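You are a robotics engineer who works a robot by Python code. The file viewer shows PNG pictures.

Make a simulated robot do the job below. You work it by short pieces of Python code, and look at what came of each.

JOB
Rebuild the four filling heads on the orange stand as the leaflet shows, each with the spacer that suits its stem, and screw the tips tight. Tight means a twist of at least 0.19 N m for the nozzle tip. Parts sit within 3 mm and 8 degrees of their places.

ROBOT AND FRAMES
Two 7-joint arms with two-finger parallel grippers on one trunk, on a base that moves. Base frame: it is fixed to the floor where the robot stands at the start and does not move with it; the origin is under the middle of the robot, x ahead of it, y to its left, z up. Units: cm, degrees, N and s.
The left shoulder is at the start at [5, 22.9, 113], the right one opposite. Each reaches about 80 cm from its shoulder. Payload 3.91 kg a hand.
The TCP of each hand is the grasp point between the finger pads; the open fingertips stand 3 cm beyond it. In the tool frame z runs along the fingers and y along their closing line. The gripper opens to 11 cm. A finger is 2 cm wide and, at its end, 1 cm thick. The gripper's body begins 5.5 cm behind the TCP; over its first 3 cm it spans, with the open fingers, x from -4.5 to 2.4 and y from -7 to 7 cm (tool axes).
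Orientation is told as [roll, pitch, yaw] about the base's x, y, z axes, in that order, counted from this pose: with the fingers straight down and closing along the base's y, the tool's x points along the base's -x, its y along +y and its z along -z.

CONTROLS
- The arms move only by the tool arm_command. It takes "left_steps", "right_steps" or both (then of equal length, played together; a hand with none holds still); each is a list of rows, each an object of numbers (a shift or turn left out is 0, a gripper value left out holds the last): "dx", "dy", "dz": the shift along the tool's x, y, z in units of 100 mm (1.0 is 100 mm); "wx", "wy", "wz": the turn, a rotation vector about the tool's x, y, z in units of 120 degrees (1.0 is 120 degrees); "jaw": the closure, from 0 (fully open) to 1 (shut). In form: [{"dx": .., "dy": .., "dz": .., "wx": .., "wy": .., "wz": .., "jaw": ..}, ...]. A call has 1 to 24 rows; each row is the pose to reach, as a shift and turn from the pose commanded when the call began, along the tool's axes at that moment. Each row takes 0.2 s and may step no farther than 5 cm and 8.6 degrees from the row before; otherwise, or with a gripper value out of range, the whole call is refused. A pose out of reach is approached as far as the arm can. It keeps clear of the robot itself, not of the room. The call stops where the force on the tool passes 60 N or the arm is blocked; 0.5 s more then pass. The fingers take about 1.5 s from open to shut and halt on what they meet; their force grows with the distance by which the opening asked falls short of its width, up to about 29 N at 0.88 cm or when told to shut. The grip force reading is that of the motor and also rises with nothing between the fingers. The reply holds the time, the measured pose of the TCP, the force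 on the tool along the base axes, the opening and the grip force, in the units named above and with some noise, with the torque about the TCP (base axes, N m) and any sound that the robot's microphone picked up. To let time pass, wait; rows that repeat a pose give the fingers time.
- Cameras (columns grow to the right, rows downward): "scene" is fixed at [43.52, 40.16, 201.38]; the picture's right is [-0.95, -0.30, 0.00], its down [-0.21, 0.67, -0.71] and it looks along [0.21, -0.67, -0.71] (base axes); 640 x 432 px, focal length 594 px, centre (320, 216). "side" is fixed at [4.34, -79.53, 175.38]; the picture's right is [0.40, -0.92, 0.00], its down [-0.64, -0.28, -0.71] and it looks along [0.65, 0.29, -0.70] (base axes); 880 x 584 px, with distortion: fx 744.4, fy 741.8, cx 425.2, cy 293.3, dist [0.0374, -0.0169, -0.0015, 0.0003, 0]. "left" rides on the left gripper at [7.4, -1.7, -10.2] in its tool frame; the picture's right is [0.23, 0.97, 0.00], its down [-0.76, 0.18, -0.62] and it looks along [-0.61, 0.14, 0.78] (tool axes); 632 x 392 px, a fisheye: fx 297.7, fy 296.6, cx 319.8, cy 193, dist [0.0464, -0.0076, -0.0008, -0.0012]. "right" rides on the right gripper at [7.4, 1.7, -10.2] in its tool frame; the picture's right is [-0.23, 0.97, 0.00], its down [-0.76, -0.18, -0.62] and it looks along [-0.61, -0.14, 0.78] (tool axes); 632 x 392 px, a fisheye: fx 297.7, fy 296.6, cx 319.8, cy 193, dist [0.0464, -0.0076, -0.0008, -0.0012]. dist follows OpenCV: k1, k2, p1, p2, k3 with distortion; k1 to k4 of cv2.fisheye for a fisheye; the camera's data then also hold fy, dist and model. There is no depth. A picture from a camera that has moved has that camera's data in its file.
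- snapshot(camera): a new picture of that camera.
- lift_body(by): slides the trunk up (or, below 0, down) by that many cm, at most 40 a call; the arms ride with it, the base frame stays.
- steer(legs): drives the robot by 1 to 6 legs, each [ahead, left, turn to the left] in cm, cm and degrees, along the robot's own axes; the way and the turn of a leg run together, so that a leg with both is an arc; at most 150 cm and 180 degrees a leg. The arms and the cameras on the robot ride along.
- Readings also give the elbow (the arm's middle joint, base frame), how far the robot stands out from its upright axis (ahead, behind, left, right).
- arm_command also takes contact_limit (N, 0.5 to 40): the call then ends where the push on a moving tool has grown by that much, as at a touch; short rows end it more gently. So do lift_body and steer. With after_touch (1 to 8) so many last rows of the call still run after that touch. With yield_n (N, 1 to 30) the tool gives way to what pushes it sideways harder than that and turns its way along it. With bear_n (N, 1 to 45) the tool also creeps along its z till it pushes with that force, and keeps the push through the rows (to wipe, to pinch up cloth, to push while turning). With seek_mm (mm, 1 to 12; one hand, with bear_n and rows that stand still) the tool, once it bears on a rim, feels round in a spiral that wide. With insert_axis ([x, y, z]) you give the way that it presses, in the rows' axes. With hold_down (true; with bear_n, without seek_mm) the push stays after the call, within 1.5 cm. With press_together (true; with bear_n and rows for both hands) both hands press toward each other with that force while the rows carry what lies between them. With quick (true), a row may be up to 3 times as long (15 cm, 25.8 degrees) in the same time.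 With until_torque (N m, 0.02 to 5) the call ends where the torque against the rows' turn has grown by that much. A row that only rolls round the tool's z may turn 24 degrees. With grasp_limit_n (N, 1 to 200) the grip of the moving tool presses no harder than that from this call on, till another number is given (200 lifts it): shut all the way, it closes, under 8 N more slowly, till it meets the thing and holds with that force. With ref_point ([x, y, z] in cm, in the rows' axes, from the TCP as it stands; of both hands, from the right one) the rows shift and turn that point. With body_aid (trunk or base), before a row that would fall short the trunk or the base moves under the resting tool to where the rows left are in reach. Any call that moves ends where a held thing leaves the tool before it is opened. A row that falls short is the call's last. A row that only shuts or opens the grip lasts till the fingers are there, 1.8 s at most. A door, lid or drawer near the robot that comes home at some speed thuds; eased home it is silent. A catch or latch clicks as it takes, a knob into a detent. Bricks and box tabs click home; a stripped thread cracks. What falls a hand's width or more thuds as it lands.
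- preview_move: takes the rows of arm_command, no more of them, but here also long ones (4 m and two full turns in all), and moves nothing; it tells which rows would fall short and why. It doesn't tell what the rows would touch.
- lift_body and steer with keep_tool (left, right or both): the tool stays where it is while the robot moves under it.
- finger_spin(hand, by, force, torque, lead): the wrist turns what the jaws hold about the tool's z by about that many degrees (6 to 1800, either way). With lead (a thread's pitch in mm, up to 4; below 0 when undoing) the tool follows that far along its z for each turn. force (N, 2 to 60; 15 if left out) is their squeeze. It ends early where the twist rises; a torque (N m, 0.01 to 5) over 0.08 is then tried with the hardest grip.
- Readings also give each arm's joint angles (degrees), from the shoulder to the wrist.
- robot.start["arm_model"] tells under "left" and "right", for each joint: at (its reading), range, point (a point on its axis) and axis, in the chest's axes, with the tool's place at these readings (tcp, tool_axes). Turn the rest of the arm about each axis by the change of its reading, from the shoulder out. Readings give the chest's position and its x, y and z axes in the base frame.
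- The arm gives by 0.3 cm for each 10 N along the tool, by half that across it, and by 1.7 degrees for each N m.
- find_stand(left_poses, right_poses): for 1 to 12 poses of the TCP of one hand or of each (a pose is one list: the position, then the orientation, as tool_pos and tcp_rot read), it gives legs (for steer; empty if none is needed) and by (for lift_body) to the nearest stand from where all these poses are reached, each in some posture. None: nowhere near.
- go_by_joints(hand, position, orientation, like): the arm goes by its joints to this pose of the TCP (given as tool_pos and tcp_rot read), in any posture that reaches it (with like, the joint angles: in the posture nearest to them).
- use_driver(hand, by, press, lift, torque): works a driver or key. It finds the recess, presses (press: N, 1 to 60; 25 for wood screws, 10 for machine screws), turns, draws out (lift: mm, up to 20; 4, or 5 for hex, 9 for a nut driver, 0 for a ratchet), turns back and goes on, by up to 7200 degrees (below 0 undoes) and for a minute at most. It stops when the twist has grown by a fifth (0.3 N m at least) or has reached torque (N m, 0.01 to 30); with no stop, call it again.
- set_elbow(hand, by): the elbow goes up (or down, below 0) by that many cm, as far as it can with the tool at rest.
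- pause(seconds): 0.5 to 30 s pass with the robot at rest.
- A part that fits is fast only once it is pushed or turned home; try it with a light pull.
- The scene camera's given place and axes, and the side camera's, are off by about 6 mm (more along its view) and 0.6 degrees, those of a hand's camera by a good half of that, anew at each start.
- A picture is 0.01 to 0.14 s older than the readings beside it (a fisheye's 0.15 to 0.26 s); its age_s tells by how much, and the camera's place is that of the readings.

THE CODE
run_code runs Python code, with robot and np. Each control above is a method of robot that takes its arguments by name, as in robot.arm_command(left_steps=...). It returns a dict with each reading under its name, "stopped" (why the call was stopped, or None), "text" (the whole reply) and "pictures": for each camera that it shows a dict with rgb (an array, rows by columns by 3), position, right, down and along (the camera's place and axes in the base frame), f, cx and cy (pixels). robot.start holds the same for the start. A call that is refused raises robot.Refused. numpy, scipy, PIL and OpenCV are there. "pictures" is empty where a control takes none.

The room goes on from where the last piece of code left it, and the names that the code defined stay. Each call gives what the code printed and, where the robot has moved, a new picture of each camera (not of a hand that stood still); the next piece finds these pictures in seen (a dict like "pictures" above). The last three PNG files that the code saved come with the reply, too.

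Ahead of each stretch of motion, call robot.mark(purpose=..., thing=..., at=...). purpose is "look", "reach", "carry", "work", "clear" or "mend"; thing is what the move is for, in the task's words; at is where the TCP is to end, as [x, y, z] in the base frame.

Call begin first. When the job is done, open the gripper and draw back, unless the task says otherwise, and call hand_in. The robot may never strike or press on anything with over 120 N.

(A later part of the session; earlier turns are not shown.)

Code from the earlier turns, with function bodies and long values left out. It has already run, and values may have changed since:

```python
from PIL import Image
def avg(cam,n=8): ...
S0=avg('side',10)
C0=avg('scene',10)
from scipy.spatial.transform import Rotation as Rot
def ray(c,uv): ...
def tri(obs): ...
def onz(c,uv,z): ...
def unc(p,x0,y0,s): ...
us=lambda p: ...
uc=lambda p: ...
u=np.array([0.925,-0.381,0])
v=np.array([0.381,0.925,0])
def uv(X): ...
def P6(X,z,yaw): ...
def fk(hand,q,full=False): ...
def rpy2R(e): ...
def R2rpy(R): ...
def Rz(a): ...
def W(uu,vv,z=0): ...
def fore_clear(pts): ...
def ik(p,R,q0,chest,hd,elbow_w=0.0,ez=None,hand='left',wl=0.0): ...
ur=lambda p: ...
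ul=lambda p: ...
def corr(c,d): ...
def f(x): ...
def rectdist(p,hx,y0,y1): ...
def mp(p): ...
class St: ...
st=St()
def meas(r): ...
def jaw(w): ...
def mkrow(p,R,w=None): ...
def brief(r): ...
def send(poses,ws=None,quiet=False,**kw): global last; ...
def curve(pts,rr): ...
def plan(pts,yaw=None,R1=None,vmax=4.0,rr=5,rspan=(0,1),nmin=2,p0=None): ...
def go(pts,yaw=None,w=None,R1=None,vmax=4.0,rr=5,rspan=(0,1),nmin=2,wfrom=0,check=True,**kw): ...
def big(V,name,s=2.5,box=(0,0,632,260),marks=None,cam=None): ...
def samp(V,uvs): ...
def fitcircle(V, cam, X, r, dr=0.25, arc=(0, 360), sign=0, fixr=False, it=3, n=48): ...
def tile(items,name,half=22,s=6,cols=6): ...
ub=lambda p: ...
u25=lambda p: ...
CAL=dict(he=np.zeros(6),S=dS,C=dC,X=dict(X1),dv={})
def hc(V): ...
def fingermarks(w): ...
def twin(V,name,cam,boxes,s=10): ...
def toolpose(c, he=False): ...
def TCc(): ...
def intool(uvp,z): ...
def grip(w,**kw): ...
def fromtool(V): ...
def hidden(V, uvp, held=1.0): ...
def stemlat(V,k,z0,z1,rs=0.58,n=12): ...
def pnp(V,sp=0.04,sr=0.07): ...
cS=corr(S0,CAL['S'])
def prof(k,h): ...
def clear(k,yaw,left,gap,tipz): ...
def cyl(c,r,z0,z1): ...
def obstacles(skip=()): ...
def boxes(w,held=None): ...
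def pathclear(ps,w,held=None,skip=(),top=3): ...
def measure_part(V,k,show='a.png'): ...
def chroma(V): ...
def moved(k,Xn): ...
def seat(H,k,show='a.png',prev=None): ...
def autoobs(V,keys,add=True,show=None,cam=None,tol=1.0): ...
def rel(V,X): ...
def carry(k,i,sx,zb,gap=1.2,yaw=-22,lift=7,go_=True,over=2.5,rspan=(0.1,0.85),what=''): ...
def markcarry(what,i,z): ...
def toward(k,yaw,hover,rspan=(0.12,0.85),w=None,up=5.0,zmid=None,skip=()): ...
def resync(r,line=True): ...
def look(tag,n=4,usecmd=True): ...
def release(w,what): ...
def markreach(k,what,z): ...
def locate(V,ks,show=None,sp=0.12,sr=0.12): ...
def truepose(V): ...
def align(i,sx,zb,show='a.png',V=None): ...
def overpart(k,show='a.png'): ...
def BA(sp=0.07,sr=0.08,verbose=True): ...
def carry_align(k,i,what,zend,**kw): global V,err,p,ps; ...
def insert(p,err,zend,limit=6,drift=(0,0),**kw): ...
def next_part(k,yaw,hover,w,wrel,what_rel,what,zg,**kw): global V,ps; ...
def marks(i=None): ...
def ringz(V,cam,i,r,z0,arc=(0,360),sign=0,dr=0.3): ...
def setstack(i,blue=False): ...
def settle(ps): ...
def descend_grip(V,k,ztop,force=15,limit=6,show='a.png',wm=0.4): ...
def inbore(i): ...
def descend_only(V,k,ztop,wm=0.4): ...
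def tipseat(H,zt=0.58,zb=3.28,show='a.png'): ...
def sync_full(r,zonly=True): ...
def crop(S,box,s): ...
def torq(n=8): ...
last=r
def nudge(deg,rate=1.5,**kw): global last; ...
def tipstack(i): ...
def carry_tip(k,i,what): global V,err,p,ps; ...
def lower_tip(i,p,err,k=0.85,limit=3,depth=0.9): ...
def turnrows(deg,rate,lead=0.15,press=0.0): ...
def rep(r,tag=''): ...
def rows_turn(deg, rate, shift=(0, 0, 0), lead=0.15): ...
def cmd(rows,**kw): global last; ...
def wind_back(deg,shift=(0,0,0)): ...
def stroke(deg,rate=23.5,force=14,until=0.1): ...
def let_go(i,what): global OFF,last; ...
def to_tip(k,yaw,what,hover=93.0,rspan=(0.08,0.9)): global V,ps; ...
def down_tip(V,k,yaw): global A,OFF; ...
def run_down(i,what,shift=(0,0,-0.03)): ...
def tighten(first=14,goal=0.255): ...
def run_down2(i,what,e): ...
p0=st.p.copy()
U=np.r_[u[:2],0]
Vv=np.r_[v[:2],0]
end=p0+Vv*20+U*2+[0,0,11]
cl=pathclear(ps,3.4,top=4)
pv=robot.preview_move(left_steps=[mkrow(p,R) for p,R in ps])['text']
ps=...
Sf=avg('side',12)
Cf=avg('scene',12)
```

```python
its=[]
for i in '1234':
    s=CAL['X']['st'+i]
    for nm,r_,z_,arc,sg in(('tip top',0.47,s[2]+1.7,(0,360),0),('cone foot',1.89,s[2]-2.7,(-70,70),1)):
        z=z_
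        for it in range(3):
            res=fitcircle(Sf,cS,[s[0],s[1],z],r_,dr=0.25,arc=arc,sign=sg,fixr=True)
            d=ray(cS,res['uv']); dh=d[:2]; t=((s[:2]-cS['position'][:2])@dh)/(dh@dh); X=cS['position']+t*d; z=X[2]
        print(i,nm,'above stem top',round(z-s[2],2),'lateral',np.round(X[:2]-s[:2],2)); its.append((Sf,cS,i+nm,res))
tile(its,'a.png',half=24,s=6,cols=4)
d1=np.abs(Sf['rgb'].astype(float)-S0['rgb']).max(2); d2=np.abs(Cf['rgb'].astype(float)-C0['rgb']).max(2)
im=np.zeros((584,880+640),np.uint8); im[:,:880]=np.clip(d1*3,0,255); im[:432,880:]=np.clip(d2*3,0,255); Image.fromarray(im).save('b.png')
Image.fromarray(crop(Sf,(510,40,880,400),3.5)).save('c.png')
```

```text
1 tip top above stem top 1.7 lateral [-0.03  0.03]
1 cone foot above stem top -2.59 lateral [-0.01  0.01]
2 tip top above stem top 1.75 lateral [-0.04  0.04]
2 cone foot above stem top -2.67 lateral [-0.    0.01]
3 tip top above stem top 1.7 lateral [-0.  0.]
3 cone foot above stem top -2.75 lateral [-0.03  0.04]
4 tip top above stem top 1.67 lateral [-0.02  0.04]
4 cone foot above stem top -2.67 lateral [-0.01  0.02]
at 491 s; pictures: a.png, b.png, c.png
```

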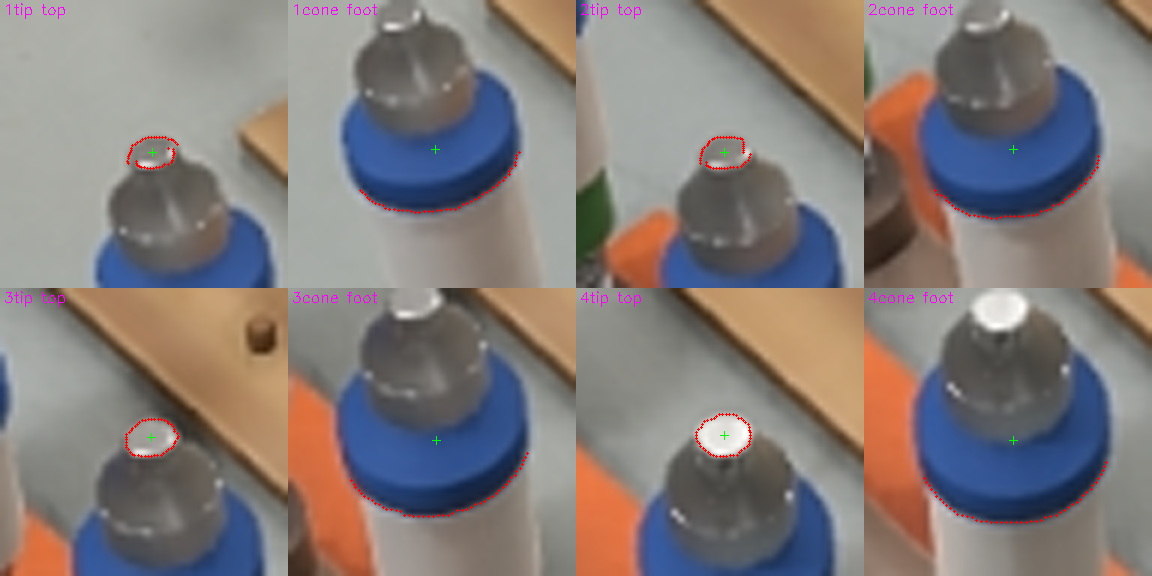

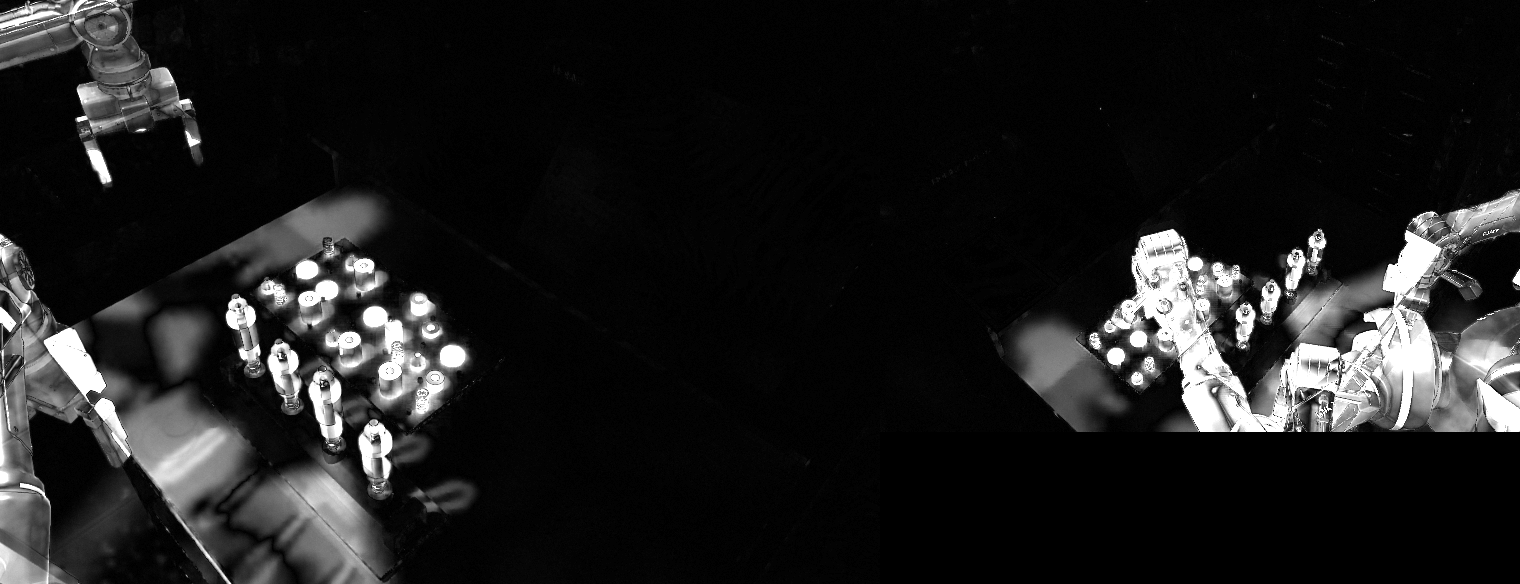

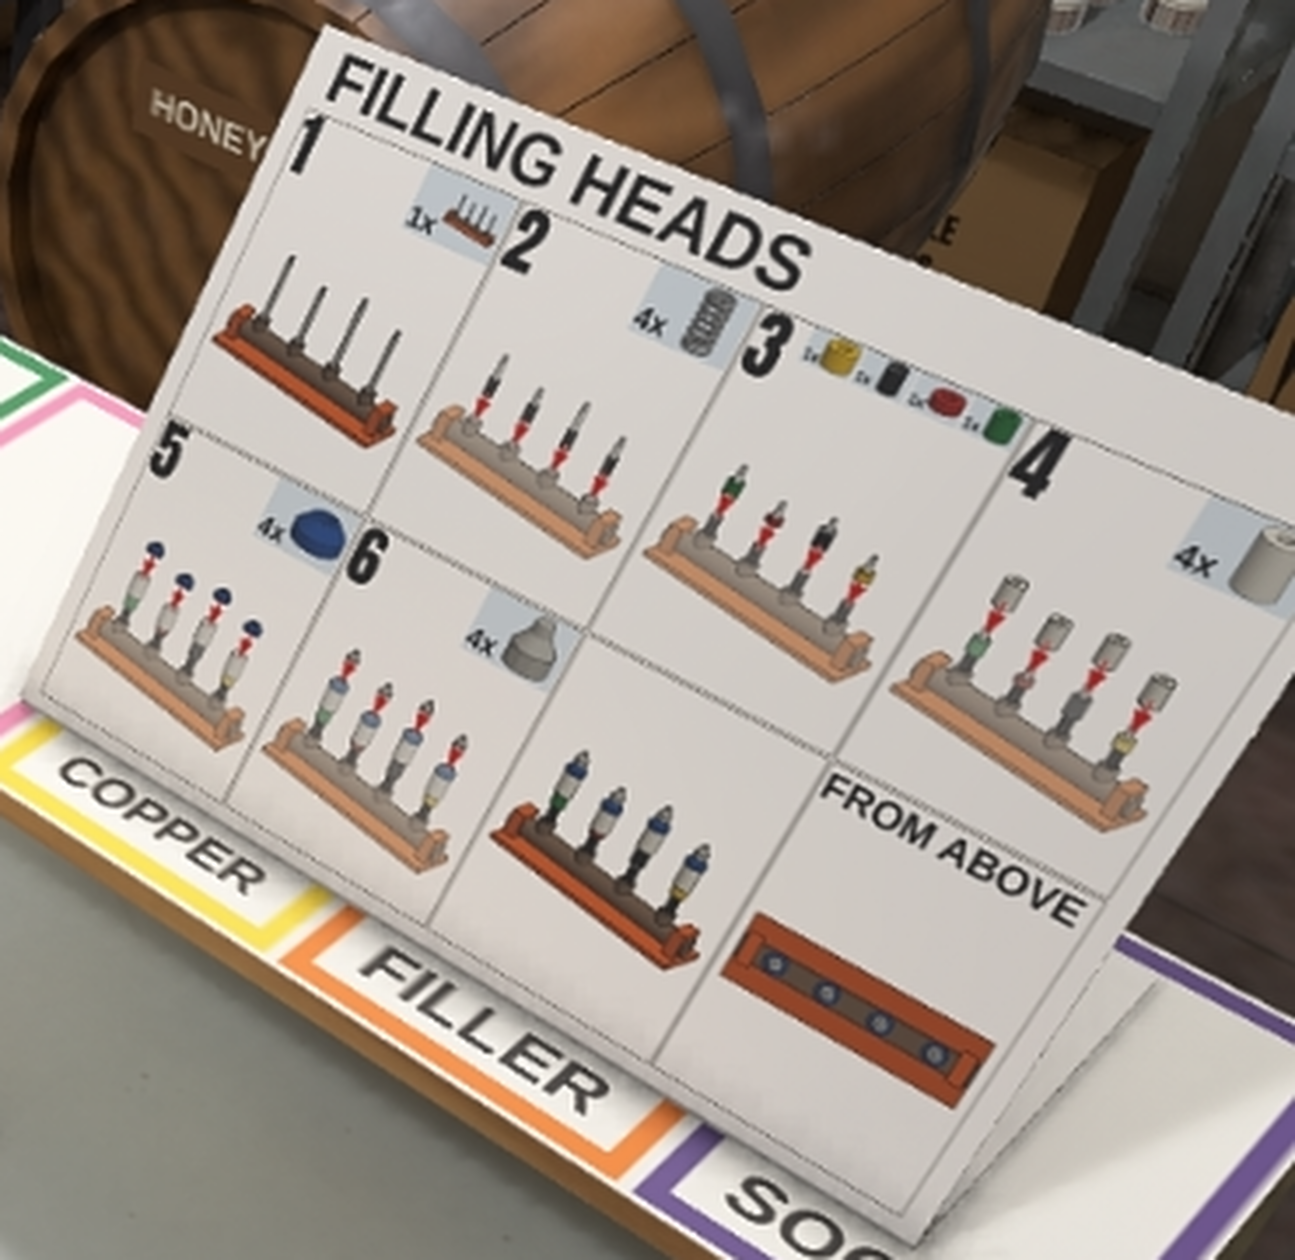

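Request:
hand_in()

```text
Handed in.
```

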